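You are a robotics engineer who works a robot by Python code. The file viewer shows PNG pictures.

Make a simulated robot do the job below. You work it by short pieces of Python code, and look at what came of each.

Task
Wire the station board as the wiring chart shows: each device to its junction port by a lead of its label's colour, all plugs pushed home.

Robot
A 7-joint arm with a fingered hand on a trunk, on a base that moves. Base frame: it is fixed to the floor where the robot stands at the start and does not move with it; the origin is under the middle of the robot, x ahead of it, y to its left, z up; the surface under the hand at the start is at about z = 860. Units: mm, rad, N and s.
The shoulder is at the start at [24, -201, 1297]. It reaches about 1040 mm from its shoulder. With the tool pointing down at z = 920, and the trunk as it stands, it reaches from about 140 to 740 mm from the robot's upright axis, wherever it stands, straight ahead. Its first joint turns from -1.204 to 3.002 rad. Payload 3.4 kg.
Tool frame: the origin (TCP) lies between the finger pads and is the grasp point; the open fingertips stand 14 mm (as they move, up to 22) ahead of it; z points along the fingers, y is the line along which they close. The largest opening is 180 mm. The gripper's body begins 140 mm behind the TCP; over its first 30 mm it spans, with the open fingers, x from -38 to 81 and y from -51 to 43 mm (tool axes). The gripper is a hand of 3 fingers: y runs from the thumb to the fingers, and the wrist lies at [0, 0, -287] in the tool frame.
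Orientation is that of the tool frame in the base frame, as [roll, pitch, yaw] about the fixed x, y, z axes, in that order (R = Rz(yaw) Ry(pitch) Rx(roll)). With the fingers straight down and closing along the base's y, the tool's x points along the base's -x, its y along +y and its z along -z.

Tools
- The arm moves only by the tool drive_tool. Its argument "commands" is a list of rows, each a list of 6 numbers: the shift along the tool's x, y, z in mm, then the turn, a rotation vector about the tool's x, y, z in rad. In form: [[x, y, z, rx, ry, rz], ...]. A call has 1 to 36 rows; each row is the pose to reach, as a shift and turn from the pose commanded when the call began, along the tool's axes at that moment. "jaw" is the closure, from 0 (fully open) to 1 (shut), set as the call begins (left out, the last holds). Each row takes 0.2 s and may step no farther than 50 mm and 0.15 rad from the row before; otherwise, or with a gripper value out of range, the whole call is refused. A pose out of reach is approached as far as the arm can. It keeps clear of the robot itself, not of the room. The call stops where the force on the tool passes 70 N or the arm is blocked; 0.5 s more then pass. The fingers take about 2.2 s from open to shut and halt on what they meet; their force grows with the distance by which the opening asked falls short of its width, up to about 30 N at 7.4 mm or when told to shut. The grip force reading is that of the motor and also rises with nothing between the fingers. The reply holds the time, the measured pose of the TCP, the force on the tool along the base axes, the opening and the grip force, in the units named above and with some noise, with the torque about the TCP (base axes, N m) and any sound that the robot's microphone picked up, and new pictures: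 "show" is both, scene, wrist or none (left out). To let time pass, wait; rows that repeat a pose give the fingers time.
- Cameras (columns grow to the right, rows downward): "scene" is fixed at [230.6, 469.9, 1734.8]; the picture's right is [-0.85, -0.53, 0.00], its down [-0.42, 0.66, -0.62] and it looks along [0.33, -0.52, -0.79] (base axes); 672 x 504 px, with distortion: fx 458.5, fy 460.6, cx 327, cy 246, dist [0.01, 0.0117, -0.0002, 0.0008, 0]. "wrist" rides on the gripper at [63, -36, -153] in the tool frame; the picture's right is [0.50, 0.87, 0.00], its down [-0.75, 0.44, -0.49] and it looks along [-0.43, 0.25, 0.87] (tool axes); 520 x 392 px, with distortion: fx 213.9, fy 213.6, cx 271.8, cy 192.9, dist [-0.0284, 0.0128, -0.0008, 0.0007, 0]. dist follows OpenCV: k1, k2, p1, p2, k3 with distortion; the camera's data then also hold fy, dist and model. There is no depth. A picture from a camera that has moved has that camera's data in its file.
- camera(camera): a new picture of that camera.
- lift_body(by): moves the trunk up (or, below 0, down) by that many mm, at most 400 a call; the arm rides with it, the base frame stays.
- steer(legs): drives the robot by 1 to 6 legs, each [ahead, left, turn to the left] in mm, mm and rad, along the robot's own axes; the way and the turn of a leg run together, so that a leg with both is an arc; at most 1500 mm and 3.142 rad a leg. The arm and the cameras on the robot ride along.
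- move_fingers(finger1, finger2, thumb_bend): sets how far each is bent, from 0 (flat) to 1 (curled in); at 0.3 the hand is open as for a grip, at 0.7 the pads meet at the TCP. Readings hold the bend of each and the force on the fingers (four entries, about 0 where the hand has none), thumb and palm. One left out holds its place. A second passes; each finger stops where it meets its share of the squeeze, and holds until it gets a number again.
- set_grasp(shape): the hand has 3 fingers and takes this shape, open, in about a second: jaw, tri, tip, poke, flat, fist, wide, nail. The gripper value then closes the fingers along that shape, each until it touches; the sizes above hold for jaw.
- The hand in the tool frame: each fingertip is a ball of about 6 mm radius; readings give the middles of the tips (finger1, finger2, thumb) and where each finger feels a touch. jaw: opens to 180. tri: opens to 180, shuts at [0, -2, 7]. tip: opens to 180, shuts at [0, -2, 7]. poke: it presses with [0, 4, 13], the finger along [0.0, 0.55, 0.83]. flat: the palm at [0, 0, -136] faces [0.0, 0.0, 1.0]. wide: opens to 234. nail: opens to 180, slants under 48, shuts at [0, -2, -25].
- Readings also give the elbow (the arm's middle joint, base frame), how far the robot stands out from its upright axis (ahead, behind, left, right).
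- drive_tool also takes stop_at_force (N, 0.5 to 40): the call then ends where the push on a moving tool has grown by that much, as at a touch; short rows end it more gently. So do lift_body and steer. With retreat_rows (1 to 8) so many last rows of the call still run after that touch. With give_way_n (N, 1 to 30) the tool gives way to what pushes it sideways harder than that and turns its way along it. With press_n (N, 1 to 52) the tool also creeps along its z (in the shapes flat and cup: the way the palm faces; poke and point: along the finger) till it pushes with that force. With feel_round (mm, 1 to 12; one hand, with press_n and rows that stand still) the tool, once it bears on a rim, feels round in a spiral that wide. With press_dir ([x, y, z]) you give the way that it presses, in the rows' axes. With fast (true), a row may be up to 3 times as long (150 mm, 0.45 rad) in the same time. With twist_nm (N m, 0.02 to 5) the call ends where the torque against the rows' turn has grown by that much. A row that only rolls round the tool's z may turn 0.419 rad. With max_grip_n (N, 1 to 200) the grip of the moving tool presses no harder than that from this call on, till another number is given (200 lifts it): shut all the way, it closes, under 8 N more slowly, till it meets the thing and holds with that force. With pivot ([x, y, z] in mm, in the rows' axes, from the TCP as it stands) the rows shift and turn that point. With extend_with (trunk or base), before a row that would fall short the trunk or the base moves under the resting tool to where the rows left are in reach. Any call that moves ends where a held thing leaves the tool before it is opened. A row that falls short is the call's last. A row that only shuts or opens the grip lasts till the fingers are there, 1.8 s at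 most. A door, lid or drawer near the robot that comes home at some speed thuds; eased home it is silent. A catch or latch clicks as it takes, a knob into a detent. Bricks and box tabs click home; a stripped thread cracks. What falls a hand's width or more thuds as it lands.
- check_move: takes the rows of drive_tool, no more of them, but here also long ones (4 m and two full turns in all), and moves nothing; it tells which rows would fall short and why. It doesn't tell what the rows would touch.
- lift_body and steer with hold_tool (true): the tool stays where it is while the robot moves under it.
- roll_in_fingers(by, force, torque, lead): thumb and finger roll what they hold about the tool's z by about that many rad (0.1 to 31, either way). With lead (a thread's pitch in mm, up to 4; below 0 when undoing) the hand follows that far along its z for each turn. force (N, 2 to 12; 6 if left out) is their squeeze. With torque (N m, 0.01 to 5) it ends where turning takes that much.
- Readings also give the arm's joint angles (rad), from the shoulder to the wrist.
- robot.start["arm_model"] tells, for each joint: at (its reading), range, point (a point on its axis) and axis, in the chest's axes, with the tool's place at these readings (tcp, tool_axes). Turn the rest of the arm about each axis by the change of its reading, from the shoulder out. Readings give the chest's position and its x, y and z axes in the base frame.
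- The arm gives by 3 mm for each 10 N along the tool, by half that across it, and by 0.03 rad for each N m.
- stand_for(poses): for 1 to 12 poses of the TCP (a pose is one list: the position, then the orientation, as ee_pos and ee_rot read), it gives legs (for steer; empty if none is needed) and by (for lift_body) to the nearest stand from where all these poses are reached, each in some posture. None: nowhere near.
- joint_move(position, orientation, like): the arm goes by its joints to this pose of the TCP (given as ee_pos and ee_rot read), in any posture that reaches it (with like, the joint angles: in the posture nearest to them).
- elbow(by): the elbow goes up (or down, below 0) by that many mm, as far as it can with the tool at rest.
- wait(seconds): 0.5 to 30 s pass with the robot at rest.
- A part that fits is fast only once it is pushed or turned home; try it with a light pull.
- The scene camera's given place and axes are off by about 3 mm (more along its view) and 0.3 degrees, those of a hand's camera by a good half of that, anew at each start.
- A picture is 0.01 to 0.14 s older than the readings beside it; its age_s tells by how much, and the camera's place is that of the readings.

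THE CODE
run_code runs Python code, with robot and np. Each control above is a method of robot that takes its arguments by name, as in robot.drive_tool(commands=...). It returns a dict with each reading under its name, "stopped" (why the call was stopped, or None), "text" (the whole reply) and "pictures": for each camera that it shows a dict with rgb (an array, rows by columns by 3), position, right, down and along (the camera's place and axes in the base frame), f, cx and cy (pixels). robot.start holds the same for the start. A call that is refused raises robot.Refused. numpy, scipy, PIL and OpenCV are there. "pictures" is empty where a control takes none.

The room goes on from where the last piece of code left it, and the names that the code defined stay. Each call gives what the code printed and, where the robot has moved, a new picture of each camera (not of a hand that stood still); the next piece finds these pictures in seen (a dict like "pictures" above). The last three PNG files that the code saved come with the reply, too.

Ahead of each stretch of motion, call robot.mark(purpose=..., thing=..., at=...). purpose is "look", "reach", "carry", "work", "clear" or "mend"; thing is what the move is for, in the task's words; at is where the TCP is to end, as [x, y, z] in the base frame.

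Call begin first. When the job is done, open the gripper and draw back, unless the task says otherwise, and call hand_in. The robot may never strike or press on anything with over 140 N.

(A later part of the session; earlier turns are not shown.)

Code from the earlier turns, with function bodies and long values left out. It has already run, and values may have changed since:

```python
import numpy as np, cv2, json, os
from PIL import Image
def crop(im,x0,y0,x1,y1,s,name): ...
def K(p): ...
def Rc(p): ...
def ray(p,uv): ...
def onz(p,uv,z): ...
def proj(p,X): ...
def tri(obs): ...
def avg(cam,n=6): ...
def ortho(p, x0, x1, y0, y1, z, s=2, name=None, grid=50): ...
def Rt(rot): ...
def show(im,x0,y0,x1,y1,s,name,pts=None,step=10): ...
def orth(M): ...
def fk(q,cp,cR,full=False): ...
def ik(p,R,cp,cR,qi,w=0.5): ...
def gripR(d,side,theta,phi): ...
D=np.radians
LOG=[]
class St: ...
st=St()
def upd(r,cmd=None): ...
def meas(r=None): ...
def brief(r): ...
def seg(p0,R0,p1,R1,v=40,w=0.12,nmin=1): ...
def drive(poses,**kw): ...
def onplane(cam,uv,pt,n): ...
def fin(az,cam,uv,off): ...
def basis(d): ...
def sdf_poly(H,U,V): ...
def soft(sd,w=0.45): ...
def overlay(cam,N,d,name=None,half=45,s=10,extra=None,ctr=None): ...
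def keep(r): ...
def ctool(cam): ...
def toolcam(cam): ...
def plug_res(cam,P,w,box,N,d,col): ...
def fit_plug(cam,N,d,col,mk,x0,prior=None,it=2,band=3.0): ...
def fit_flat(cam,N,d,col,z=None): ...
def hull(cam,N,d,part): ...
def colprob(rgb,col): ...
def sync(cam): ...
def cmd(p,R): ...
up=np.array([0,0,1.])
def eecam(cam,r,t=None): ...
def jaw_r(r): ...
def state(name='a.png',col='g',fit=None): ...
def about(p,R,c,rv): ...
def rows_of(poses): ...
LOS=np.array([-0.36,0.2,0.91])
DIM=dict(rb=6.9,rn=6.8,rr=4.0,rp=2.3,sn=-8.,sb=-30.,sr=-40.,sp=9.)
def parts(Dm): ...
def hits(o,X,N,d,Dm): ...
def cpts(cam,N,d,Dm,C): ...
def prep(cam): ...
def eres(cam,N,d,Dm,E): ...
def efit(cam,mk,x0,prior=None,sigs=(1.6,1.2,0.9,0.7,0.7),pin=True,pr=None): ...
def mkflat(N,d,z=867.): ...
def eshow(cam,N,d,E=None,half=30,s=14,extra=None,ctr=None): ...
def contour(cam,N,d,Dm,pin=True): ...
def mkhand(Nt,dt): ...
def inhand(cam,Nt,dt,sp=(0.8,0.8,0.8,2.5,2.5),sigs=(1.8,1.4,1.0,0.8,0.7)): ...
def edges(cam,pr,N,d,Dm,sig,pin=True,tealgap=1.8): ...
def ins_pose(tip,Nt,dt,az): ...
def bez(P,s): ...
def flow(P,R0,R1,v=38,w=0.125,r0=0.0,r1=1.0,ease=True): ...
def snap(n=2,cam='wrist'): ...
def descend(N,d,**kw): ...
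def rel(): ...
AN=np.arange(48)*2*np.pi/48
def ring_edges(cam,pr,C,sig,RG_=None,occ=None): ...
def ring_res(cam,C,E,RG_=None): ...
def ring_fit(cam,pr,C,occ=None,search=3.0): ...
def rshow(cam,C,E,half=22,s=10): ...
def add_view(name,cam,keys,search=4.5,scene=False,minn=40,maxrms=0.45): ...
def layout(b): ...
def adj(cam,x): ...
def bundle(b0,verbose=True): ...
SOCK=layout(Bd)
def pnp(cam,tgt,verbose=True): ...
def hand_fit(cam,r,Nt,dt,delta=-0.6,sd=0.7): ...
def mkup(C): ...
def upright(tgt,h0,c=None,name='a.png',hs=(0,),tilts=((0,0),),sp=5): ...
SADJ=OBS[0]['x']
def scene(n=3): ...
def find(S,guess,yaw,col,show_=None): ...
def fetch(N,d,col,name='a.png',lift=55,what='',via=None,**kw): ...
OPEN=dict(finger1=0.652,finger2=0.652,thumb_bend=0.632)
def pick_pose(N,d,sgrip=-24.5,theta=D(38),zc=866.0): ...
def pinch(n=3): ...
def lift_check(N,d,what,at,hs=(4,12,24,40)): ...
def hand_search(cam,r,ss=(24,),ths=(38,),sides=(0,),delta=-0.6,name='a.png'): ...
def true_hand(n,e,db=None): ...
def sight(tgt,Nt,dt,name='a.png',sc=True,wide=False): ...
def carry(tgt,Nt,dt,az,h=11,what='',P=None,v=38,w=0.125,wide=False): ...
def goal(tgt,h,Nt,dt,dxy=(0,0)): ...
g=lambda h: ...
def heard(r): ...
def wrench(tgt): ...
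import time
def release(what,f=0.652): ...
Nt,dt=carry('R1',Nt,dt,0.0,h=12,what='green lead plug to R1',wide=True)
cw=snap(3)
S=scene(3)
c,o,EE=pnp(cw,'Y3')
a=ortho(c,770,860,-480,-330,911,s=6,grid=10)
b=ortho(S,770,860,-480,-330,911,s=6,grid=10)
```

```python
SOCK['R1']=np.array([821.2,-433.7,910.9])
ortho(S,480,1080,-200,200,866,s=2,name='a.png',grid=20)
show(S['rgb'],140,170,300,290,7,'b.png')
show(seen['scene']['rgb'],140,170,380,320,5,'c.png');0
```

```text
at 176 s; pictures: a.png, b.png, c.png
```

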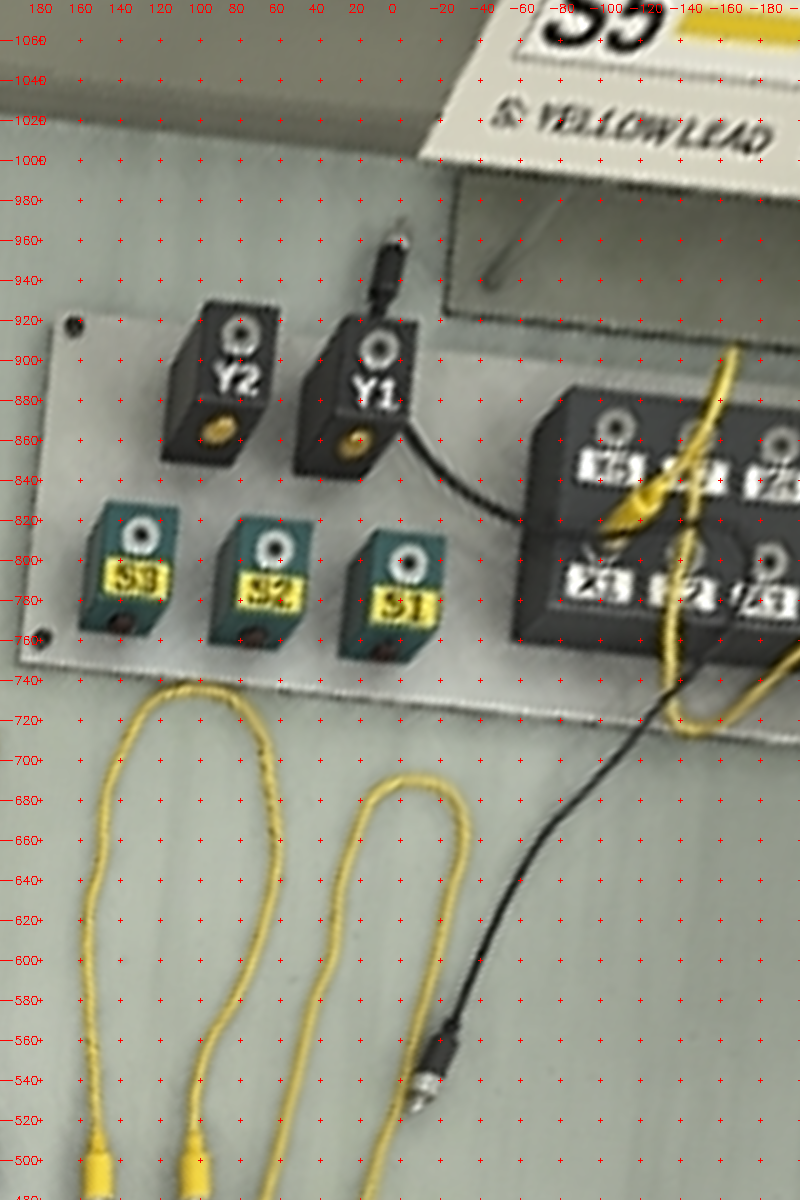

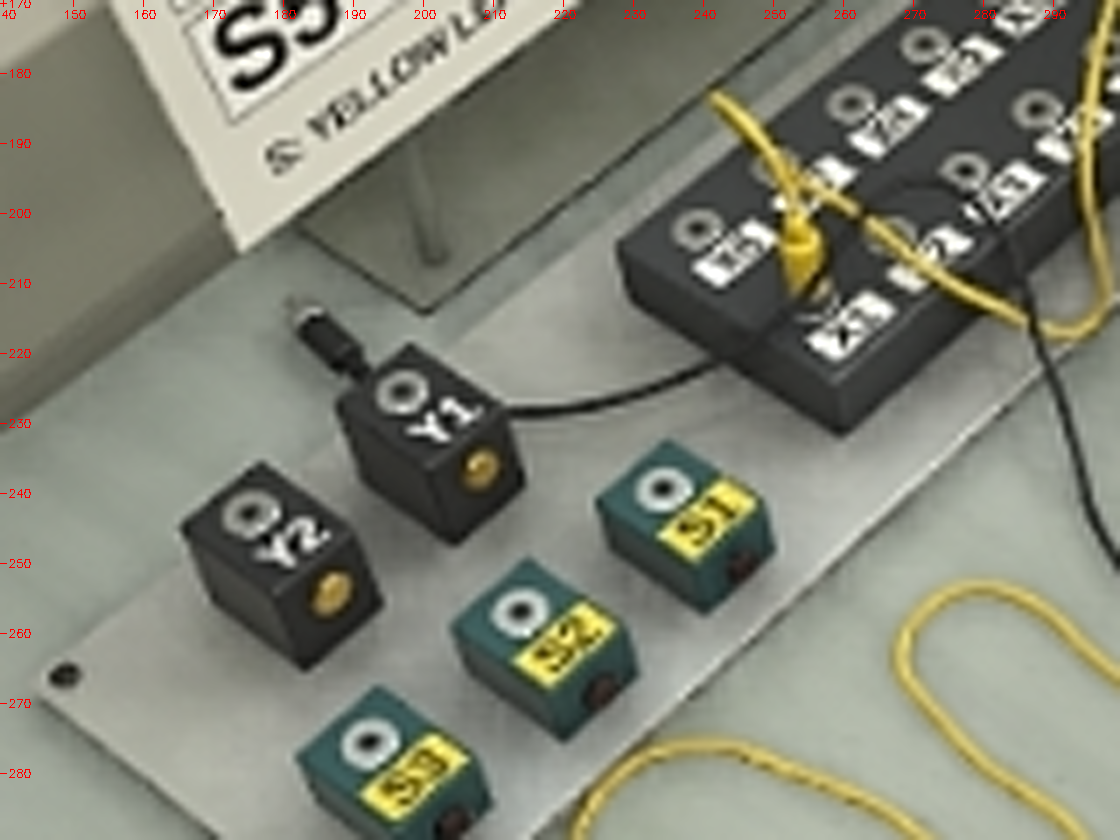

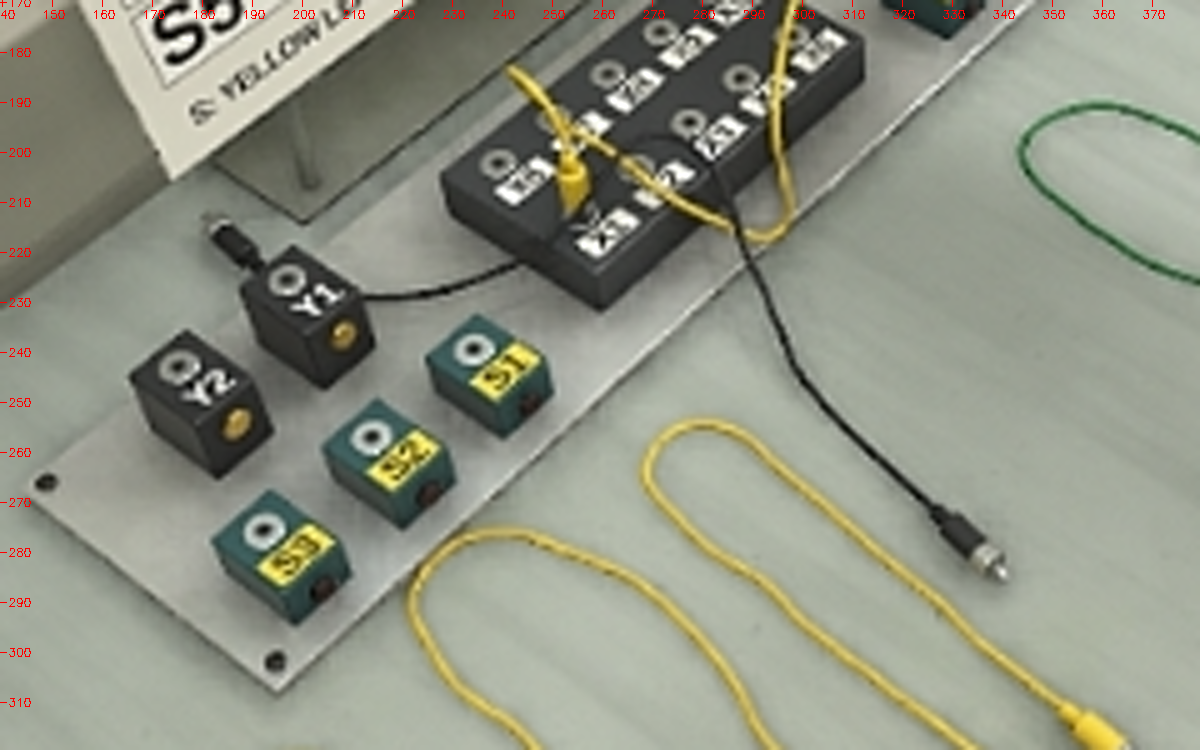

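```python
for l in LOG:
    if l['time']<=72.1:
        print(l['time'],l['ee_pos'],np.round(l['ee_rot'],2).tolist(),'F',l['force'],'ff',l['finger forces'][:2],l['finger forces'][4],'tips',l['fingertips'],l['bend'],l['shape'],l['stopped'] and l['stopped'][:30])
```

```text
2.0 [462.6, -307.1, 1162.1] [-3.14, 0.0, 3.14] F [-0.2, 0.8, -0.4] ff [0.0, 0.0] 0.0 tips [[83.0, 47.4, 6.6], [-83.3, 48.6, 6.7], [-0.3, -95.4, 7.1]] [0.3, 0.3, 0.3] jaw None
5.1 [450.6, -219.9, 1019.4] [3.05, -0.34, -2.86] F [0.6, -0.9, 0.4] ff [0.1, 0.1] 0.0 tips [[18.5, 11.1, 6.1], [-19.3, 11.6, 7.4], [-0.1, -22.5, 6.6]] [0.63, 0.63, 0.63] jaw None
5.9 [450.5, -219.9, 1019.5] [3.05, -0.34, -2.86] F [0.3, -0.5, -0.3] ff [0.1, 0.1] 0.0 tips [[5.8, 5.1, 7.6], [-5.6, 2.5, 6.4], [0.0, -31.4, 6.9]] [0.7, 0.7, 0.59] fingers None
7.5 [462.7, -287.1, 907.9] [3.01, -0.69, -2.82] F [0.9, 0.1, -0.4] ff [0.1, 0.0] 0.1 tips [[5.8, 5.1, 7.6], [-5.6, 2.5, 6.4], [0.0, -31.4, 6.9]] [0.7, 0.7, 0.59] fingers None
11.1 [464.1, -288.3, 876.7] [3.0, -0.7, -2.79] F [0.4, -0.2, 0.6] ff [0.0, 0.0] 1.2 tips [[5.8, 5.1, 7.6], [-5.6, 2.5, 6.4], [0.0, -31.4, 6.9]] [0.7, 0.7, 0.59] fingers stopped in row 14: the force o
12.0 [465.5, -287.4, 877.4] [3.0, -0.7, -2.79] F [0.3, -0.7, 3.4] ff [0.0, 0.1] 3.1 tips [[5.8, 5.1, 7.6], [-6.0, 3.6, 7.9], [0.7, -22.3, 9.9]] [0.7, 0.7, 0.65] fingers None
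12.8 [464.1, -288.2, 878.7] [3.0, -0.69, -2.79] F [-0.1, -0.5, -0.7] ff [0.0, 0.6] 0.4 tips [[5.8, 5.1, 7.6], [-6.0, 4.3, 8.2], [0.5, -20.4, 10.3]] [0.7, 0.7, 0.66] fingers None
14.3 [464.1, -286.7, 880.5] [3.0, -0.7, -2.79] F [0.8, 1.0, 4.6] ff [0.1, 8.7] 6.8 tips [[5.0, 7.6, 7.7], [-5.4, 5.5, 7.6], [-0.6, -15.8, 11.4]] [0.69, 0.7, 0.69] fingers None
15.7 [464.1, -287.9, 882.4] [3.0, -0.7, -2.79] F [-0.6, -0.5, 9.0] ff [0.1, 0.0] 0.0 tips [[2.8, -1.3, 2.7], [-0.1, 7.3, 4.3], [0.0, -7.3, 7.2]] [0.72, 0.71, 0.69] fingers None
17.6 [463.0, -293.0, 899.5] [2.61, -0.72, -2.25] F [-0.1, 0.2, 0.2] ff [0.0, 0.0] 0.1 tips [[15.9, 9.5, 8.0], [-16.0, 9.2, 7.8], [-0.4, -18.9, 7.8]] [0.64, 0.64, 0.64] jaw None
20.1 [461.4, -289.9, 879.4] [2.6, -0.72, -2.18] F [-0.4, 0.5, 1.1] ff [0.0, 0.4] 0.0 tips [[15.9, 9.5, 8.0], [-15.7, 8.8, 6.9], [-0.4, -18.9, 7.8]] [0.64, 0.65, 0.64] jaw stopped in row 9: the force on
21.6 [461.7, -290.3, 879.3] [2.6, -0.72, -2.18] F [0.0, 0.0, 4.1] ff [5.7, 6.0] 5.2 tips [[2.4, 2.8, 6.3], [-7.0, 8.0, 6.2], [0.0, -10.9, 6.0]] [0.71, 0.69, 0.67] jaw None
25.6 [463.3, -291.3, 877.6] [2.61, -0.73, -2.18] F [0.7, -1.7, 10.3] ff [0.1, 1.2] 8.8 tips [[14.3, 7.7, 6.7], [-13.0, 7.4, 8.3], [0.1, -14.3, 7.3]] [0.66, 0.66, 0.66] jaw None
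27.1 [463.0, -289.6, 876.3] [2.68, -0.77, -2.23] F [1.2, 0.2, 8.5] ff [0.0, 11.4] 0.0 tips [[7.2, 0.3, 4.8], [3.0, 8.0, 3.4], [0.5, -8.1, 6.4]] [0.7, 0.72, 0.68] jaw None
30.7 [463.0, -289.6, 910.4] [-2.27, 0.06, 1.81] F [-1.4, 0.3, -0.4] ff [0.0, 0.0] 0.1 tips [[15.4, 8.3, 6.8], [-14.1, 9.2, 6.8], [-0.2, -17.1, 7.2]] [0.65, 0.66, 0.65] jaw None
32.6 [478.9, -45.2, 902.2] [-2.27, 0.0, 1.66] F [-0.1, 0.3, 0.6] ff [0.1, 0.0] 0.1 tips [[15.4, 8.3, 6.8], [-14.1, 9.2, 6.8], [-0.2, -17.1, 7.2]] [0.65, 0.66, 0.65] jaw None
34.3 [468.0, -56.3, 876.3] [-2.27, 0.0, 1.65] F [0.4, 1.2, 3.7] ff [2.4, 2.3] 0.0 tips [[13.5, 5.8, 7.5], [-13.9, 6.4, 6.2], [-0.2, -17.1, 7.2]] [0.66, 0.66, 0.65] jaw None
35.8 [467.6, -56.8, 875.8] [-2.27, 0.0, 1.66] F [-0.2, 0.4, 2.2] ff [7.4, 7.1] 5.8 tips [[10.5, 3.8, 6.8], [-11.4, 3.6, 7.5], [0.3, -9.1, 5.7]] [0.68, 0.68, 0.68] jaw None
37.3 [469.4, -57.8, 915.9] [-2.27, 0.0, 1.66] F [-0.4, -0.1, -0.2] ff [8.3, 8.3] 3.9 tips [[10.5, 3.8, 6.8], [-9.5, 3.2, 7.0], [0.5, -7.0, 5.6]] [0.68, 0.68, 0.68] jaw None
40.7 [860.4, 37.0, 961.8] [2.54, 0.01, 1.58] F [-0.2, 0.1, 0.8] ff [7.3, 6.9] 4.8 tips [[10.3, 5.0, 7.0], [-11.2, 3.6, 7.4], [-0.7, -5.7, 5.4]] [0.68, 0.68, 0.69] jaw None
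47.9 [479.2, -193.7, 897.3] [-2.21, -0.01, 1.38] F [0.5, 0.0, -0.5] ff [0.1, 0.1] 0.1 tips [[15.4, 9.2, 7.5], [-14.8, 9.2, 6.5], [0.3, -17.4, 8.6]] [0.65, 0.65, 0.66] jaw None
52.5 [453.7, -201.0, 877.5] [-2.22, 0.0, 1.36] F [0.6, -0.7, 2.3] ff [0.9, 0.7] 0.1 tips [[14.6, 7.8, 6.4], [-14.7, 8.5, 6.7], [0.3, -17.4, 8.6]] [0.66, 0.65, 0.66] jaw None
53.5 [454.1, -201.0, 877.1] [-2.22, 0.0, 1.36] F [0.3, -1.1, -0.2] ff [1.0, 0.9] 0.0 tips [[11.6, 6.8, 8.4], [-12.0, 7.0, 7.4], [0.3, -17.4, 8.6]] [0.67, 0.66, 0.66] fingers None
57.4 [455.8, -201.6, 876.3] [-2.22, 0.01, 1.36] F [1.1, -0.3, 0.6] ff [4.4, 4.6] 0.0 tips [[11.6, 6.5, 8.7], [-11.2, 5.8, 9.7], [0.3, -17.4, 8.6]] [0.67, 0.67, 0.66] fingers None
59.4 [454.3, -201.6, 916.9] [-2.22, 0.0, 1.36] F [-0.2, 0.1, -1.1] ff [4.1, 4.0] 0.1 tips [[11.6, 6.5, 8.7], [-11.1, 5.4, 10.6], [0.3, -17.4, 8.6]] [0.67, 0.67, 0.66] fingers None
66.0 [734.2, -326.5, 939.3] [2.53, 0.0, 1.58] F [-0.5, 0.5, -0.9] ff [4.1, 4.1] 0.1 tips [[11.6, 6.5, 8.7], [-11.1, 5.4, 10.6], [0.3, -17.4, 8.6]] [0.67, 0.67, 0.66] fingers None
69.7 [734.3, -326.3, 939.8] [2.53, 0.0, 1.58] F [-0.1, 0.5, -1.1] ff [4.0, 4.1] 0.0 tips [[11.6, 6.5, 8.7], [-11.1, 5.4, 10.6], [0.8, -15.1, 7.1]] [0.67, 0.67, 0.66] fingers None
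72.1 [735.4, -328.3, 931.4] [2.48, 0.0, 1.57] F [-0.4, 0.5, 1.7] ff [4.5, 4.3] 0.1 tips [[11.5, 7.0, 9.3], [-10.5, 7.0, 10.6], [0.8, -15.1, 7.1]] [0.67, 0.66, 0.66] fingers stopped in row 8: the force on
at 176 s; pictures: none, as the robot has not moved
```

```python
dB=-np.array([np.cos(D(11)),np.sin(D(11)),0]);NB=np.array([388.,-277,867.])
dA=-np.array([np.cos(D(13)),np.sin(D(13)),0]);NA=np.array([380.5,-262,867.])
pp,Rp=pick_pose(NB,dB,sgrip=-22,zc=867);pre=pp-Rp@LOS*26+up*4
robot.mark(purpose='mend',thing='green lead plug that slipped out',at=[float(v) for v in pp])
r=keep(robot.move_fingers(**OPEN));print(r['fingertips'])
st.p,st.R=meas()
P=[st.p,st.p+np.array([-70,20,60]),pre+[70,0,90],pre]
ps=flow(P,st.R,Rp,v=42,w=0.135,r0=0.05)
t=robot.check_move(commands=rows_of(ps+[(pp,Rp)]))['text'];print(t,len(ps))
if 'every row is in reach' in t:
    r=drive(ps,show='both');brief(r)
    c=eecam(r['pictures']['wrist'],r);st.cam=c
    (n,e),x,E,rms=efit(c,mkflat(NB,dB),[0,0,0],sigs=(1.6,1.2,0.8,0.7));print('B',n,np.degrees(np.arctan2(-e[1],-e[0])),rms)
    (n2,e2),x,E2,rms=efit(c,mkflat(NA,dA),[0,0,0],sigs=(1.6,1.2,0.8,0.7));print('A',n2,np.degrees(np.arctan2(-e2[1],-e2[0])),rms)
    Image.fromarray(np.hstack([eshow(c,n,e,E,half=34,s=11),eshow(c,n2,e2,E2,half=34,s=11)])).save('a.png')
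```

```text
[[15.5, 8.2, 7.2], [-15.7, 9.1, 7.1], [0.6, -21.6, 6.1]]
every row is in reach
fingertips at the last pose, as now bent (base frame): [[407.0, -258.0, 866.0], [414.0, -287.0, 865.0], [392.0, -276.0, 889.0]] 13
t 180.8 stop None pos [422.2, -258.4, 898.9] rot [-2.23, 0.004, 1.76] F [0.7, 0.3, -0.1] M [-0.03, 0.02, 0.0] open 18.8 gf 0.1 
   ff [0.0, 0.0, 0.0, 0.0, 0.0, 0.1] tips [[15.0, 9.3, 7.4], [-15.7, 9.1, 7.1], [0.6, -21.6, 6.1]] bend [0.65, 0.65, 0.63] q [1.41, 0.929, -1.976, 1.592, -1.279, 1.847, -2.665]
   extra {"joints allow a turn about the tool's z of": [5.76, -0.349]}
B [ 386.94 -275.63  867.  ] 8.614499824473596 0.34180331265376995
A [ 379.67 -260.74  867.  ] 10.00196691301828 0.3375531928711009
at 181 s; pictures: scene, wrist, a.png
```

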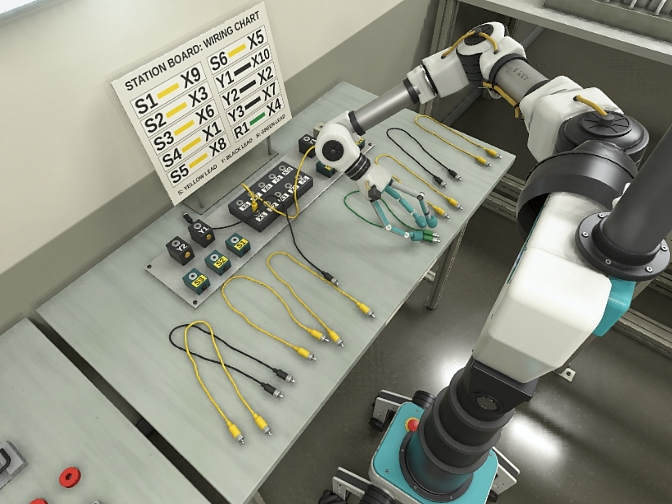

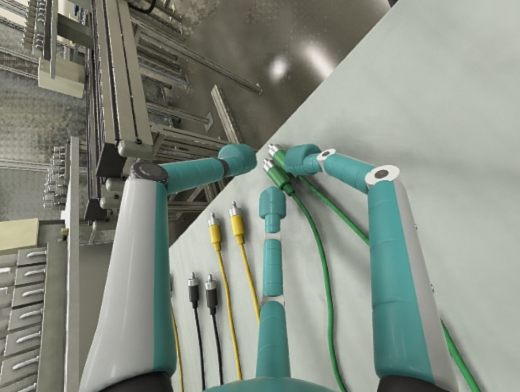

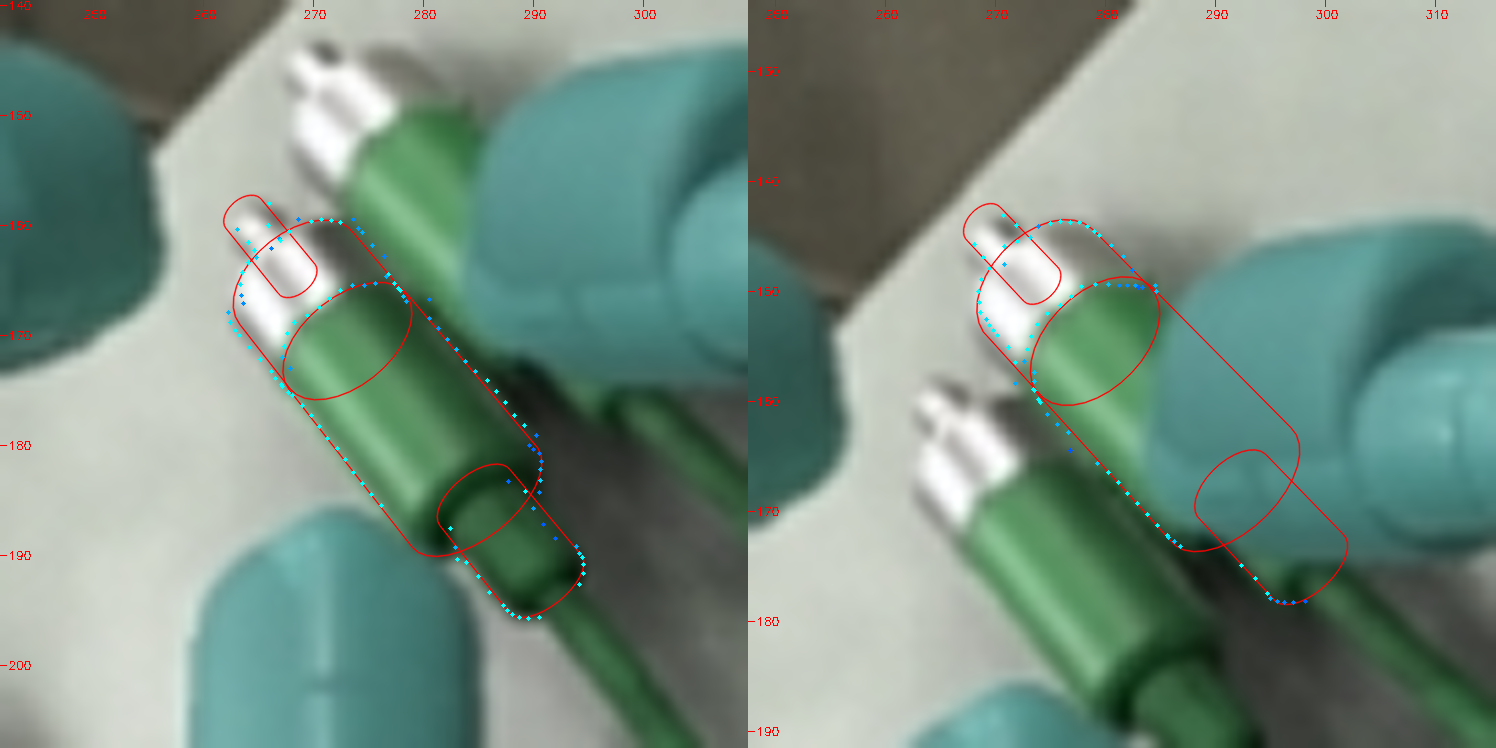

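```python
S=adj(r['pictures']['scene'],SADJ);ortho(S,330,1020,-420,400,866,s=1.6,name='a.png',grid=50);0
```

```text
at 181 s; pictures: a.png
```

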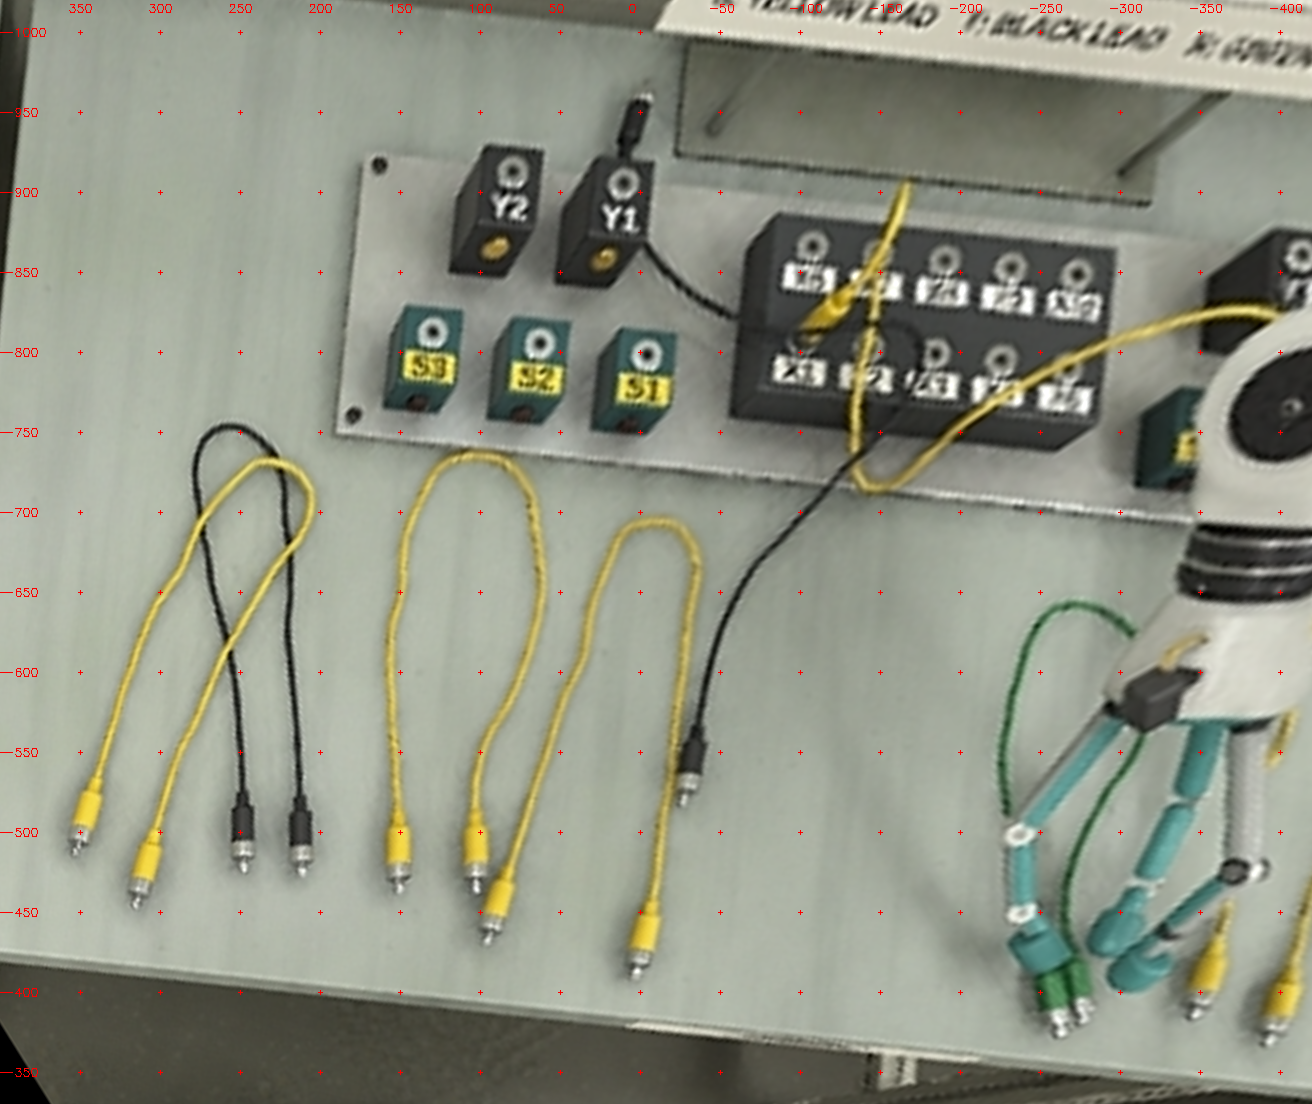

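```python
N,d=n.copy(),e.copy();lft=np.cross(up,-d)
st.p,st.R=meas()
def at(s,l,zc):
    p,R=pick_pose(N,d,sgrip=s,zc=zc);return p+lft*l,R
robot.mark(purpose='reach',thing='green lead plug',at=[float(v) for v in at(-26,0,867.3)[0]])
ps=[at(-20,-2,887),at(-14,-7,882),at(-13.5,-7.1,879.6),at(-13.5,-3,879.4),at(-13.5,2,879.4),at(-14,6.5,879.4),at(-15,6.5,879.4),at(-19,2.5,878),at(-22.5,0.3,873.5),at(-25,0,869.5),at(-26,0,867.4)]
r=drive(ps,show='wrist');brief(r)
c=eecam(r['pictures']['wrist'],r);st.cam=c
(n,e),x,E,rms=efit(c,mkflat(N,d),[0,0,0],sigs=(1.6,1.2,0.8,0.7));print('B',n,np.degrees(np.arctan2(-e[1],-e[0])),rms,n-N)
N,d=n,e;rel()
Image.fromarray(eshow(c,n,e,E,half=40,s=10)).save('a.png')
```

```text
t 184.1 stop None pos [416.9, -273.3, 879.9] rot [-2.235, -0.005, 1.724] F [0.5, -1.5, 6.1] M [0.12, -0.01, 0.0] open 8.5 gf 3.0 
   ff [6.4, 0.1, 0.1, 0.1, 0.0, 0.0] tips [[12.1, -2.0, 3.0], [-15.7, 9.1, 7.1], [0.6, -21.6, 6.1]] bend [0.69, 0.65, 0.63] q [1.374, 0.963, -1.97, 1.569, -1.299, 1.817, -2.698]
   extra {'touch': [[18.1, 5.9, 5.2], None, None], "joints allow a turn about the tool's z of": [5.76, -0.175]}
B [ 388.47 -275.75  867.  ] 7.21045123483065 0.3104059485568349 [ 1.53 -0.12  0.  ]
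tips in plug frame [[-24.6, 10.9, 12.7], [-29.0, -16.8, 1.3], [-10.4, -1.1, 26.2]]
at 184 s; pictures: scene, wrist, a.png
```

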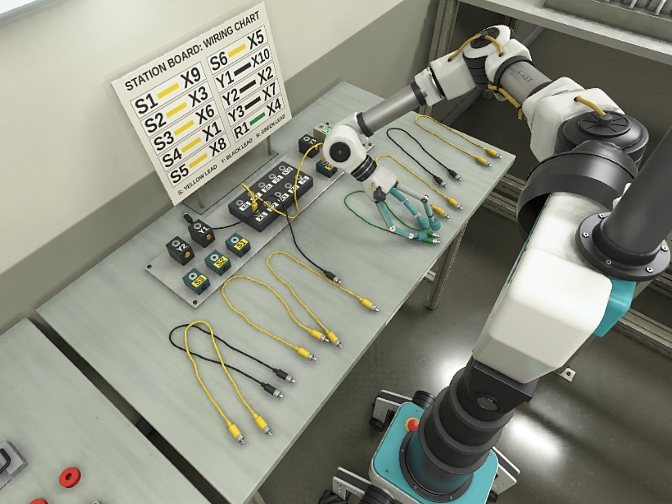

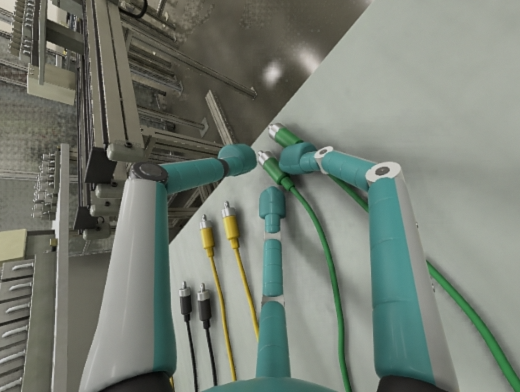

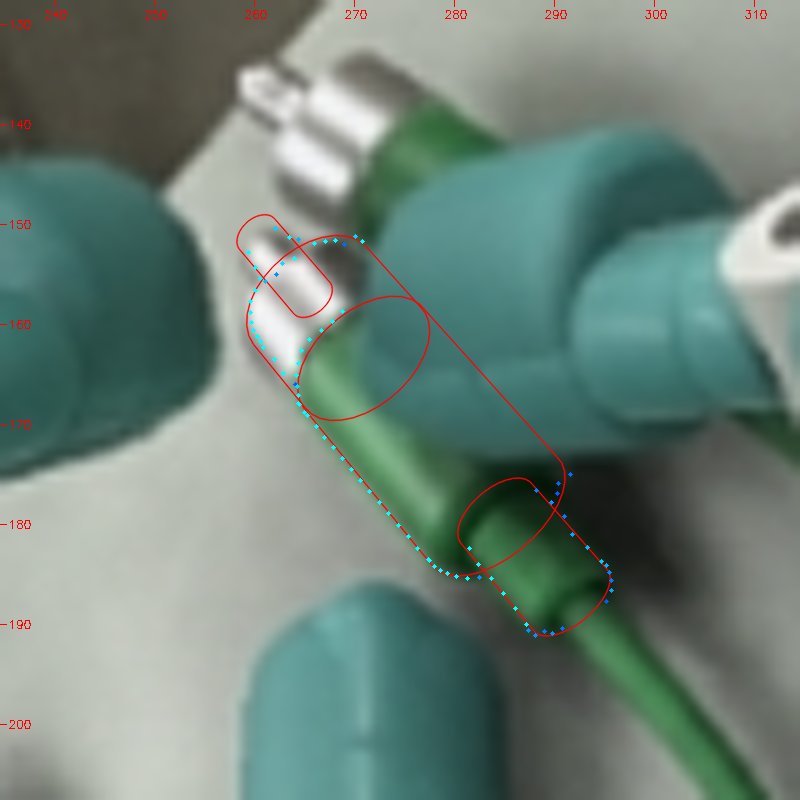

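```python
dAx=-np.array([np.cos(D(12)),np.sin(D(12)),0])
p0,R0=st.p.copy(),st.R.copy()
robot.mark(purpose='mend',thing='second green plug, drawn away from the first',at=[float(v) for v in p0-dAx*68+up*4])
ps=[(p0-dAx*s+up*h,R0) for s,h in((3,3),(11,4.5),(22,4.5),(34,4.5),(46,4.5),(58,4.5),(66,4.5),(68,4.5),(68,14),(62,22))]
pp,Rp=pick_pose(N,d,sgrip=-26,zc=867.4);pre=pp-Rp@LOS*26+up*4
ps+=[((ps[-1][0]+pre)/2+up*2,Rp),(pre,Rp)]
r=drive(ps,show='wrist');brief(r)
c=eecam(r['pictures']['wrist'],r);st.cam=c
(n,e),x,E,rms=efit(c,mkflat(N,d),[0,0,0],sigs=(2.2,1.6,1.2,0.8,0.7));print('B',n,np.degrees(np.arctan2(-e[1],-e[0])),rms,n-N)
Image.fromarray(eshow(c,n,e,E,half=50,s=8)).save('a.png')
```

```text
t 187.7 stop None pos [431.3, -262.2, 899.8] rot [-2.237, -0.004, 1.699] F [0.1, -0.5, 0.5] M [0.02, -0.01, 0.01] open 19.2 gf 0.0 
   ff [0.0, 0.0, 0.0, 0.1, 0.0, 0.0] tips [[15.2, 8.4, 6.3], [-15.7, 9.1, 7.1], [0.6, -21.6, 6.1]] bend [0.65, 0.65, 0.63] q [1.428, 0.949, -1.981, 1.566, -1.248, 1.834, -2.665]
   extra {"joints allow a turn about the tool's z of": [5.76, -0.349]}
B [ 388.37 -275.04  867.  ] 7.6364257057160785 0.3273261683102348 [-0.1   0.71  0.  ]
at 188 s; pictures: scene, wrist, a.png
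```

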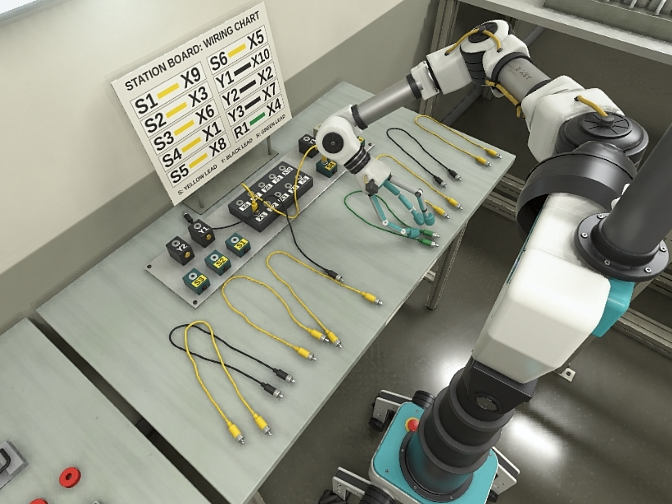

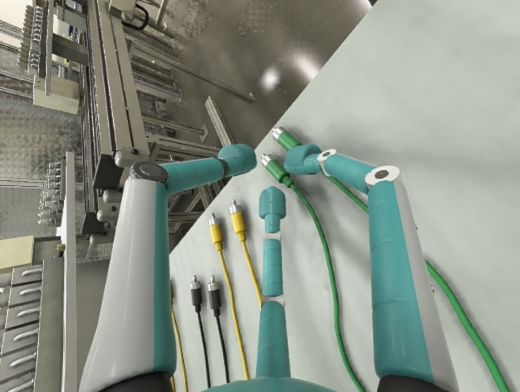

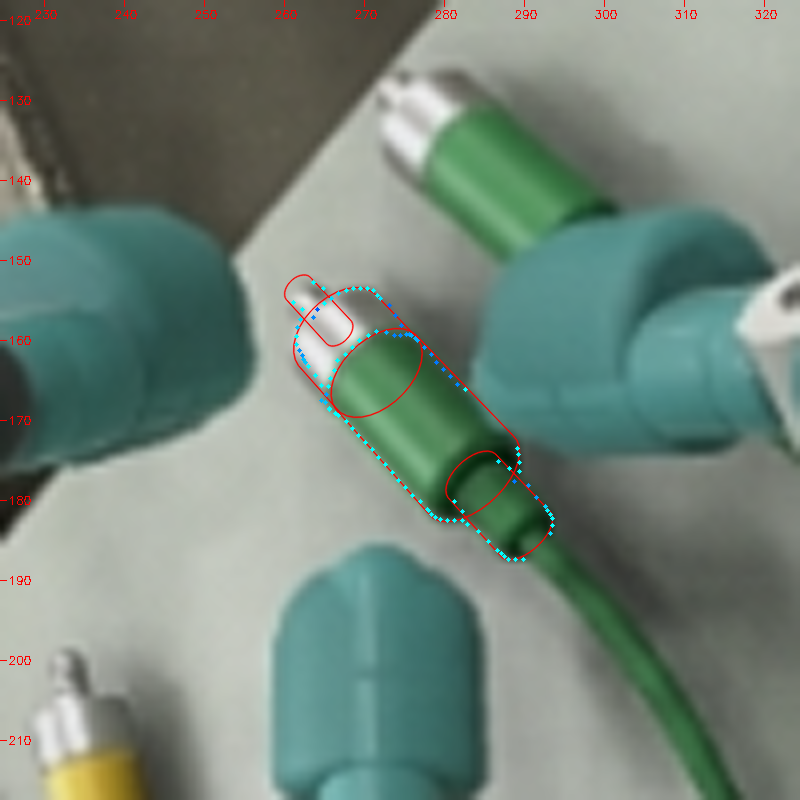

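```python
N,d=n.copy(),e.copy()
ortho(c,340,470,-310,-210,867,s=7,name='b.png',grid=10)
g=onz(c,np.array([275.,130.]),867) if True else None;print(g)
(n2,e2),x,E2,rms=efit(c,mkflat(np.array([g[0],g[1],867.]),dA),[0,0,0],sigs=(2.2,1.6,1.2,0.8,0.7));print('A',n2,np.degrees(np.arctan2(-e2[1],-e2[0])),rms)
Image.fromarray(eshow(c,n2,e2,E2,half=34,s=11)).save('a.png')
print('A in B frame',[((n2+e2*s-N)@np.array([d,np.cross(d,up)]).T).round(1) for s in (0,-30,-41)])
```

```text
[ 374.12 -248.69  867.  ]
A [ 374.36 -247.68  867.  ] 5.929416631679558 0.41576301110296926
A in B frame [array([10.2, 29. ]), array([-19.7,  28.1]), array([-30.7,  27.8])]
at 188 s; pictures: b.png, a.png
```

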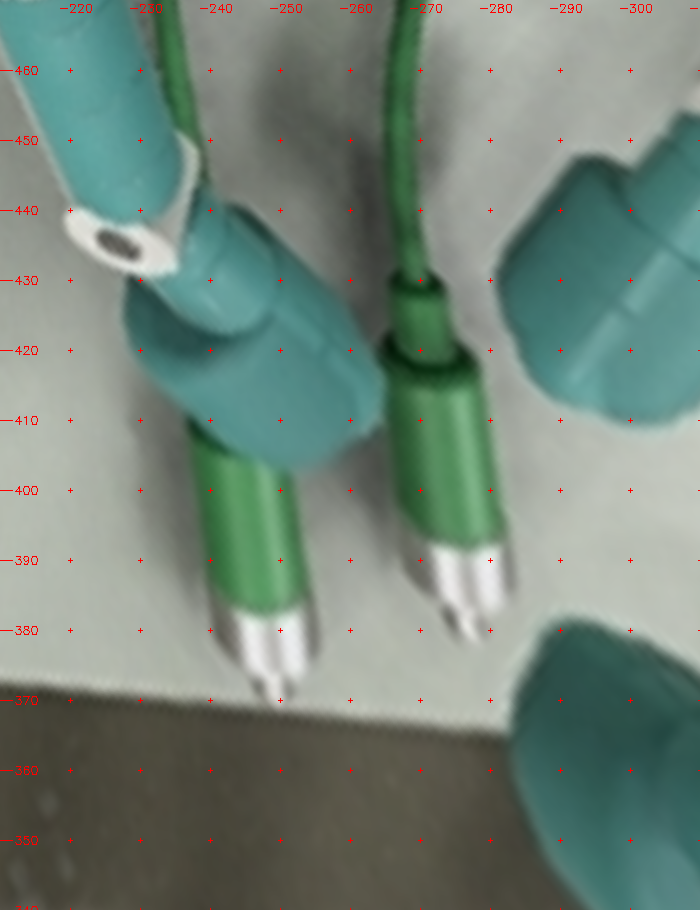

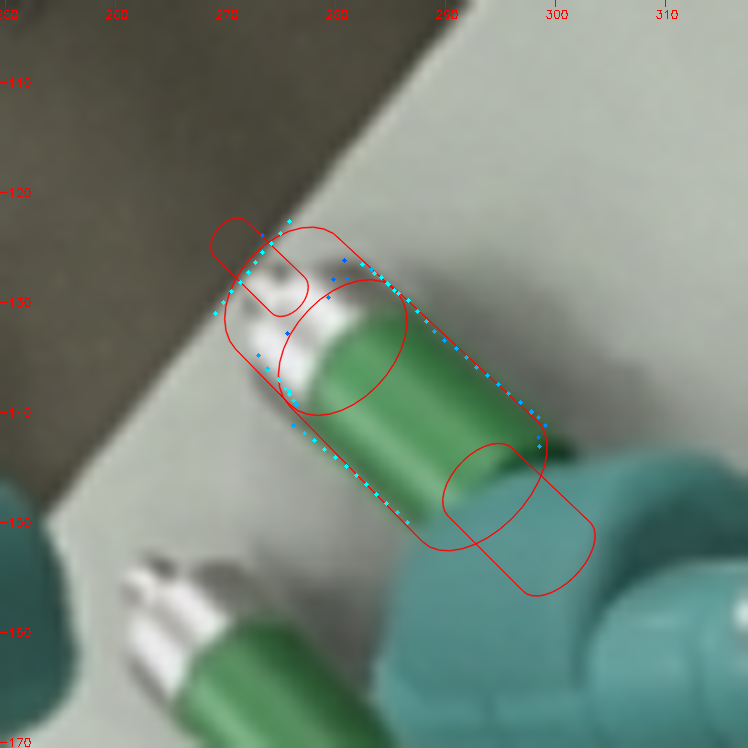

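```python
def land(N,d,sgrip=-26,zc=867.4,lat=0,name='a.png'):
    """come down from the hover round the plug, ending with a slight backward drift; refit the plug"""
    st.p,st.R=meas();lft=np.cross(up,-d)
    pp,Rp=pick_pose(N,d,sgrip=sgrip,zc=zc);q=pp+lft*lat
    ps=[(q+up*15+(st.p-q)*[.25,.25,0]+d*1.5,Rp),(q+up*7+d*1.5,Rp),(q+up*2.5+d*0.8,Rp),(pp,Rp)]
    r=drive(ps,show='wrist');brief(r)
    c=eecam(r['pictures']['wrist'],r);st.cam=c
    (n,e),x,E,rms=efit(c,mkflat(N,d),[0,0,0],sigs=(1.8,1.2,0.8,0.7));print('plug',n,'yaw %.1f rms %.2f n=%d'%(np.degrees(np.arctan2(-e[1],-e[0])),rms,len(E[0])),'moved',(n-N).round(1))
    p,R=meas();T=(np.array(r['fingertips'])@R.T+p-n)@np.array([e,np.cross(e,up),up]).T;print('tips in plug frame',T.round(1).tolist())
    st.T=T;st.rms=rms
    if name:Image.fromarray(eshow(c,n,e,E,half=40,s=10)).save(name)
    return n,e
robot.mark(purpose='reach',thing='green lead plug',at=[float(v) for v in pick_pose(N,d,sgrip=-26,zc=867.4)[0]])
N,d=land(N,d,lat=-1.5)
```

```text
t 189.6 stop None pos [415.9, -271.3, 876.6] rot [-2.229, -0.001, 1.705] F [-0.3, -0.9, 0.9] M [-0.01, -0.01, -0.02] open 18.3 gf 0.3 
   ff [0.4, 0.4, 0.0, 0.0, 0.0, 0.0] tips [[15.0, 7.8, 7.4], [-15.3, 7.5, 7.6], [0.6, -21.6, 6.1]] bend [0.65, 0.65, 0.63] q [1.386, 0.96, -1.993, 1.562, -1.281, 1.805, -2.688]
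   extra {'touch': [[28.4, 13.3, 1.5], [-12.7, 10.4, 13.6], None], "joints allow a turn about the tool's z of": [5.76, -0.349]}
plug [ 388.28 -274.79  867.  ] yaw 8.4 rms 0.31 n=105 moved [-0.1  0.3  0. ]
tips in plug frame [[-26.9, 14.5, -1.1], [-26.2, -15.8, -1.0], [-9.8, 0.2, 23.0]]
at 190 s; pictures: scene, wrist, a.png
```

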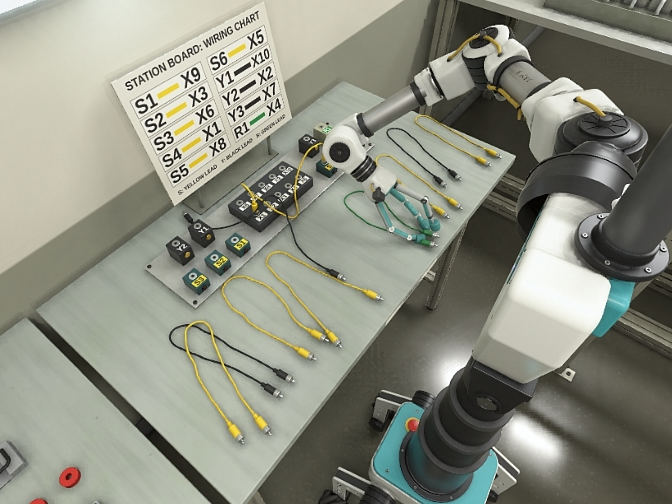

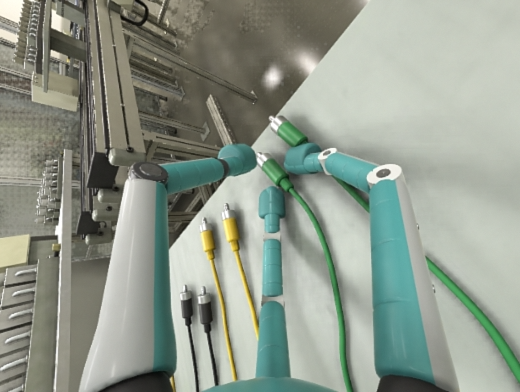

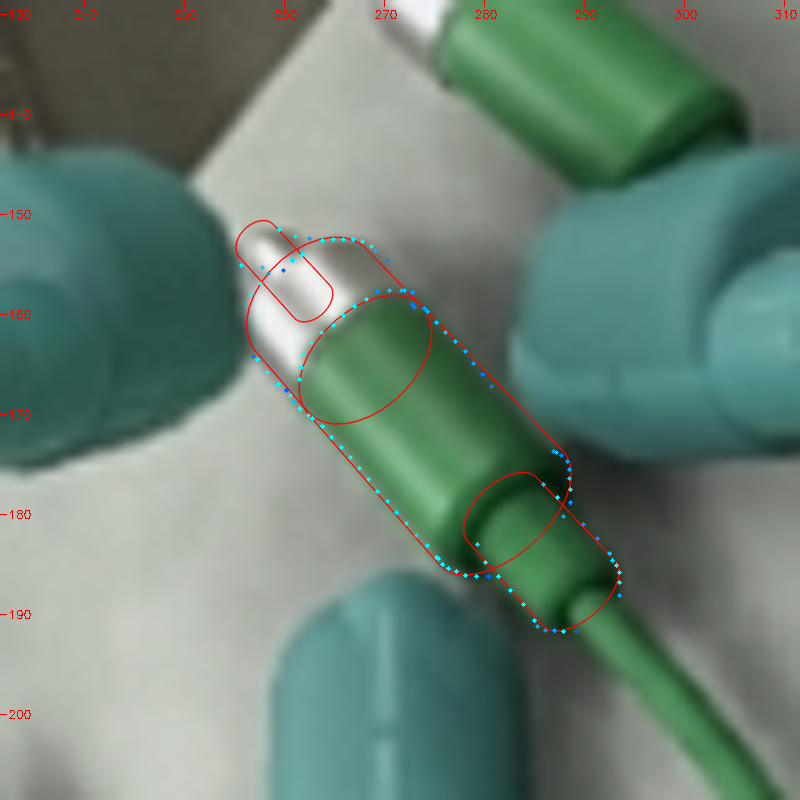

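```python
def held(r,lo=1.2): return min(r['finger forces'][:2])>lo
def carry_plan(tgt,Nt,dt,az,h=11,P=None,v=42,w=0.135):
    p0,R0=meas()
    ph,Rh=ins_pose(SOCK[tgt]+up*h,*true_hand(Nt,dt),az)
    hd=np.array([-np.cos(az),np.sin(az),0]);dirv=(ph-p0)*[1,1,0];dirv/=np.linalg.norm(dirv)
    P=P(p0,ph) if P else [p0+dirv*30+up*85,ph+hd*25-dirv*20+up*80]
    return flow([p0]+P+[ph],R0,Rh,r0=0.02,r1=0.9,v=v,w=w),ph,Rh
def sight2(tgt,Nt,dt,wide=False):
    t0=time.time();r=st.r;cam=eecam(r['pictures']['wrist'],r)
    P=np.mean(r['fingertips'][:2],0);th=np.degrees(np.arctan2(-dt[1],dt[2]));sd=np.degrees(np.arcsin(dt[0]));s0=(Nt-P)@dt
    n,e,E=hand_search(cam,r,ss=(s0,),ths=(th-7,th,th+7) if wide else (th-3,th+3),sides=(sd-8,sd,sd+8) if wide else (sd,),name=None)
    c,o,EE=pnp(cam,tgt);p,R=ctool(c)
    n2,_=true_hand(n,e);tip=p+R@(n2+e*DIM['sp']);print('tip - socket',(tip-SOCK[tgt]).round(1),'pin dir',(R@e).round(3),'%.1f s'%(time.time()-t0))
    st.cam=c;st.ps,st.Rs=st.p.copy(),st.R.copy();st.pt,st.Rt=p,R;st.dp=p-meas()[0]
    st.err=tip-SOCK[tgt];st.tilt=np.degrees(np.arccos(-(R@e)[2]));st.nE=len(E[0]);st.nring=len(o)
    st.sv=(c,p,R,n,e,n2,E,tgt,r)
    return n,e
def draw_sight(name='a.png'):
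    c,p,R,n,e,n2,E,tgt,r=st.sv
    im=eshow(c,p+R@n,R@e,E,half=34,s=11,extra=[proj(c,SOCK[tgt])],ctr=np.array([270,166]))
    u=np.c_[np.cos(AN),np.sin(AN),0*AN]
    for rr in(9,3):
        h=(proj(c,SOCK[tgt]+u*rr)-[270-34,166-34]+.5)*11-.5;cv2.polylines(im,[np.round(h*16).astype(np.int32)],True,(255,0,255),1,cv2.LINE_AA,4)
    if 'scene' in r['pictures']:
        S=adj(r['pictures']['scene'],SADJ);im=np.hstack([im,eshow(S,p+R@n2,R@e,None,half=17,s=22,extra=[proj(S,SOCK[tgt])],ctr=proj(S,SOCK[tgt]+up*20))])
    Image.fromarray(im).save(name)
def grab(N,d,tgt,az,what,P=None,h=11):
    """pinch, then carry to the hover over the socket and sight"""
    st.az=az;p,R=meas();Nt,dt=R.T@(N-p),R.T@d;p_,R_=st.p,st.R;st.p,st.R=p,R
    ps,ph,Rh=carry_plan(tgt,Nt,dt,az,h,P)
    t=robot.check_move(commands=rows_of(ps+[(ph-up*(h+18),Rh)]))['text'];st.p,st.R=p_,R_
    if 'every row is in reach' not in t: print(t);return None,None
    if not pinch(3): print('no firm pinch');return None,None
    T=np.array(st.r['fingertips'][:2]);p,R=meas();hw=(T[0,0]-T[1,0])/2;zt=(T@R.T+p)[:,2]
    print('half width %.1f centre %.1f tips z'%(hw,T[:,0].mean()),zt.round(1))
    if not(10<hw<12.6) or abs(T[:,0].mean())>3 or zt.mean()>869.3: print('doubtful pinch');return None,None
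    Pm=T.mean(0);v=Nt-Pm;Nt=Pm+dt*(v@dt)
    st.p,st.R=meas();ps,ph,Rh=carry_plan(tgt,Nt,dt,az,h,P)
    robot.mark(purpose='carry',thing=what,at=[float(v) for v in ph-up*(h+3)])
    r=drive(ps,show='both');brief(r)
    if r['stopped'] or not held(r): print('NOT HELD?');return None,None
    return sight2(tgt,Nt,dt)
def touch(tgt,Nt,dt,grip=8,F=3,deep=-5):
    hs=[h for h in (6,3,1.2,0,-1.2,-2.4,-3.6,-5,-6.5) if h>=deep and h<st.err[2]]
    ps=[goal(tgt,h,Nt,dt) for h in hs]
    r=drive(ps,stop_at_force=F,max_grip_n=grip,show='wrist');brief(r)
    p,R=meas();n2,e=true_hand(Nt,dt);c=st.cam
    dP=np.mean(r['fingertips'][:2],0)-np.mean(st.sv[-1]['fingertips'][:2],0)
    print('tip - socket by the readings',(p+st.dp+R@(n2+dP+e*DIM['sp'])-SOCK[tgt]).round(1),heard(r));return r
Nt,dt=grab(N,d,'R1',D(12),'green lead plug to R1')
if Nt is not None:
    if np.linalg.norm(st.err[:2])<8 and st.tilt<9 and st.nE>35 and st.nring>=2: r=touch('R1',Nt,dt)
    draw_sight()
```

```text
pinch 192.2 [1.2, 1.2] [[10.6, 3.3, 8.0], [-12.7, 6.4, 8.1]] [[5.8, 4.3, 8.4], [-8.6, 5.5, 8.1], None] Fz 0.7
  pinch 193.1 [4.3, 4.5] [[8.8, 5.5, 7.5], [-12.7, 6.4, 8.1]] [[4.9, 4.5, 8.0], [-9.2, 6.0, 8.4], None] Fz -0.1
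half width 10.8 centre -1.9 tips z [867.5 866.4]
t 196.7 stop None pos [811.7, -432.3, 963.7] rot [2.478, -0.009, 1.344] F [0.1, -0.1, -0.3] M [0.01, 0.0, -0.01] open 12.8 gf 4.8 
   ff [4.5, 4.5, 0.0, 0.1, 0.0, 0.1] tips [[8.8, 5.5, 7.5], [-12.8, 5.9, 9.6], [0.6, -21.6, 6.1]] bend [0.68, 0.66, 0.63] q [1.58, 1.286, -1.752, 1.578, -1.997, 0.827, -2.423]
   extra {'touch': [[4.8, 5.1, 8.0], [-9.4, 6.0, 6.9], None], "joints allow a turn about the tool's z of": [5.411, -0.524]}
score 51 N [ -1.93 -10.54  30.25] theta 35.4 side 0.5 tip [ -1.85 -16.33  38.4 ] off x -0.1 n -0.7 s -27.1 rms 0.24 n=66
score 51 N [ -1.93 -10.53  30.25] theta 35.4 side 0.4 tip [ -1.85 -16.32  38.4 ] off x -0.1 n -0.7 s -27.1 rms 0.24 n=66
pnp [-0.59  2.78  0.08  2.74  0.51  0.76] {'S5': 0.01, 'Y3': 0.01} TCP shift [-0.57  3.13 -0.21]
tip - socket [ 1.4 -0.3 10.7] pin dir [ 0.05  0.01 -1.  ] 0.8 s
t 199.8 stop None pos [811.6, -428.7, 952.0] rot [2.519, 0.007, 1.371] F [0.4, -0.4, 1.7] M [-0.05, 0.02, -0.02] open 13.1 gf 5.0 
   ff [4.7, 4.9, 0.0, 0.1, 0.0, 0.2] tips [[8.8, 5.5, 7.5], [-12.8, 5.9, 9.6], [0.6, -21.6, 6.1]] bend [0.68, 0.66, 0.63] q [1.566, 1.262, -1.756, 1.532, -1.948, 0.836, -2.496]
   extra {'touch': [[5.3, 4.9, 8.7], [-8.9, 5.7, 7.9], None], "joints allow a turn about the tool's z of": [5.585, -0.524]}
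tip - socket by the readings [-0.3  3.2 -1.4] []
at 200 s; pictures: scene, wrist, a.png
```

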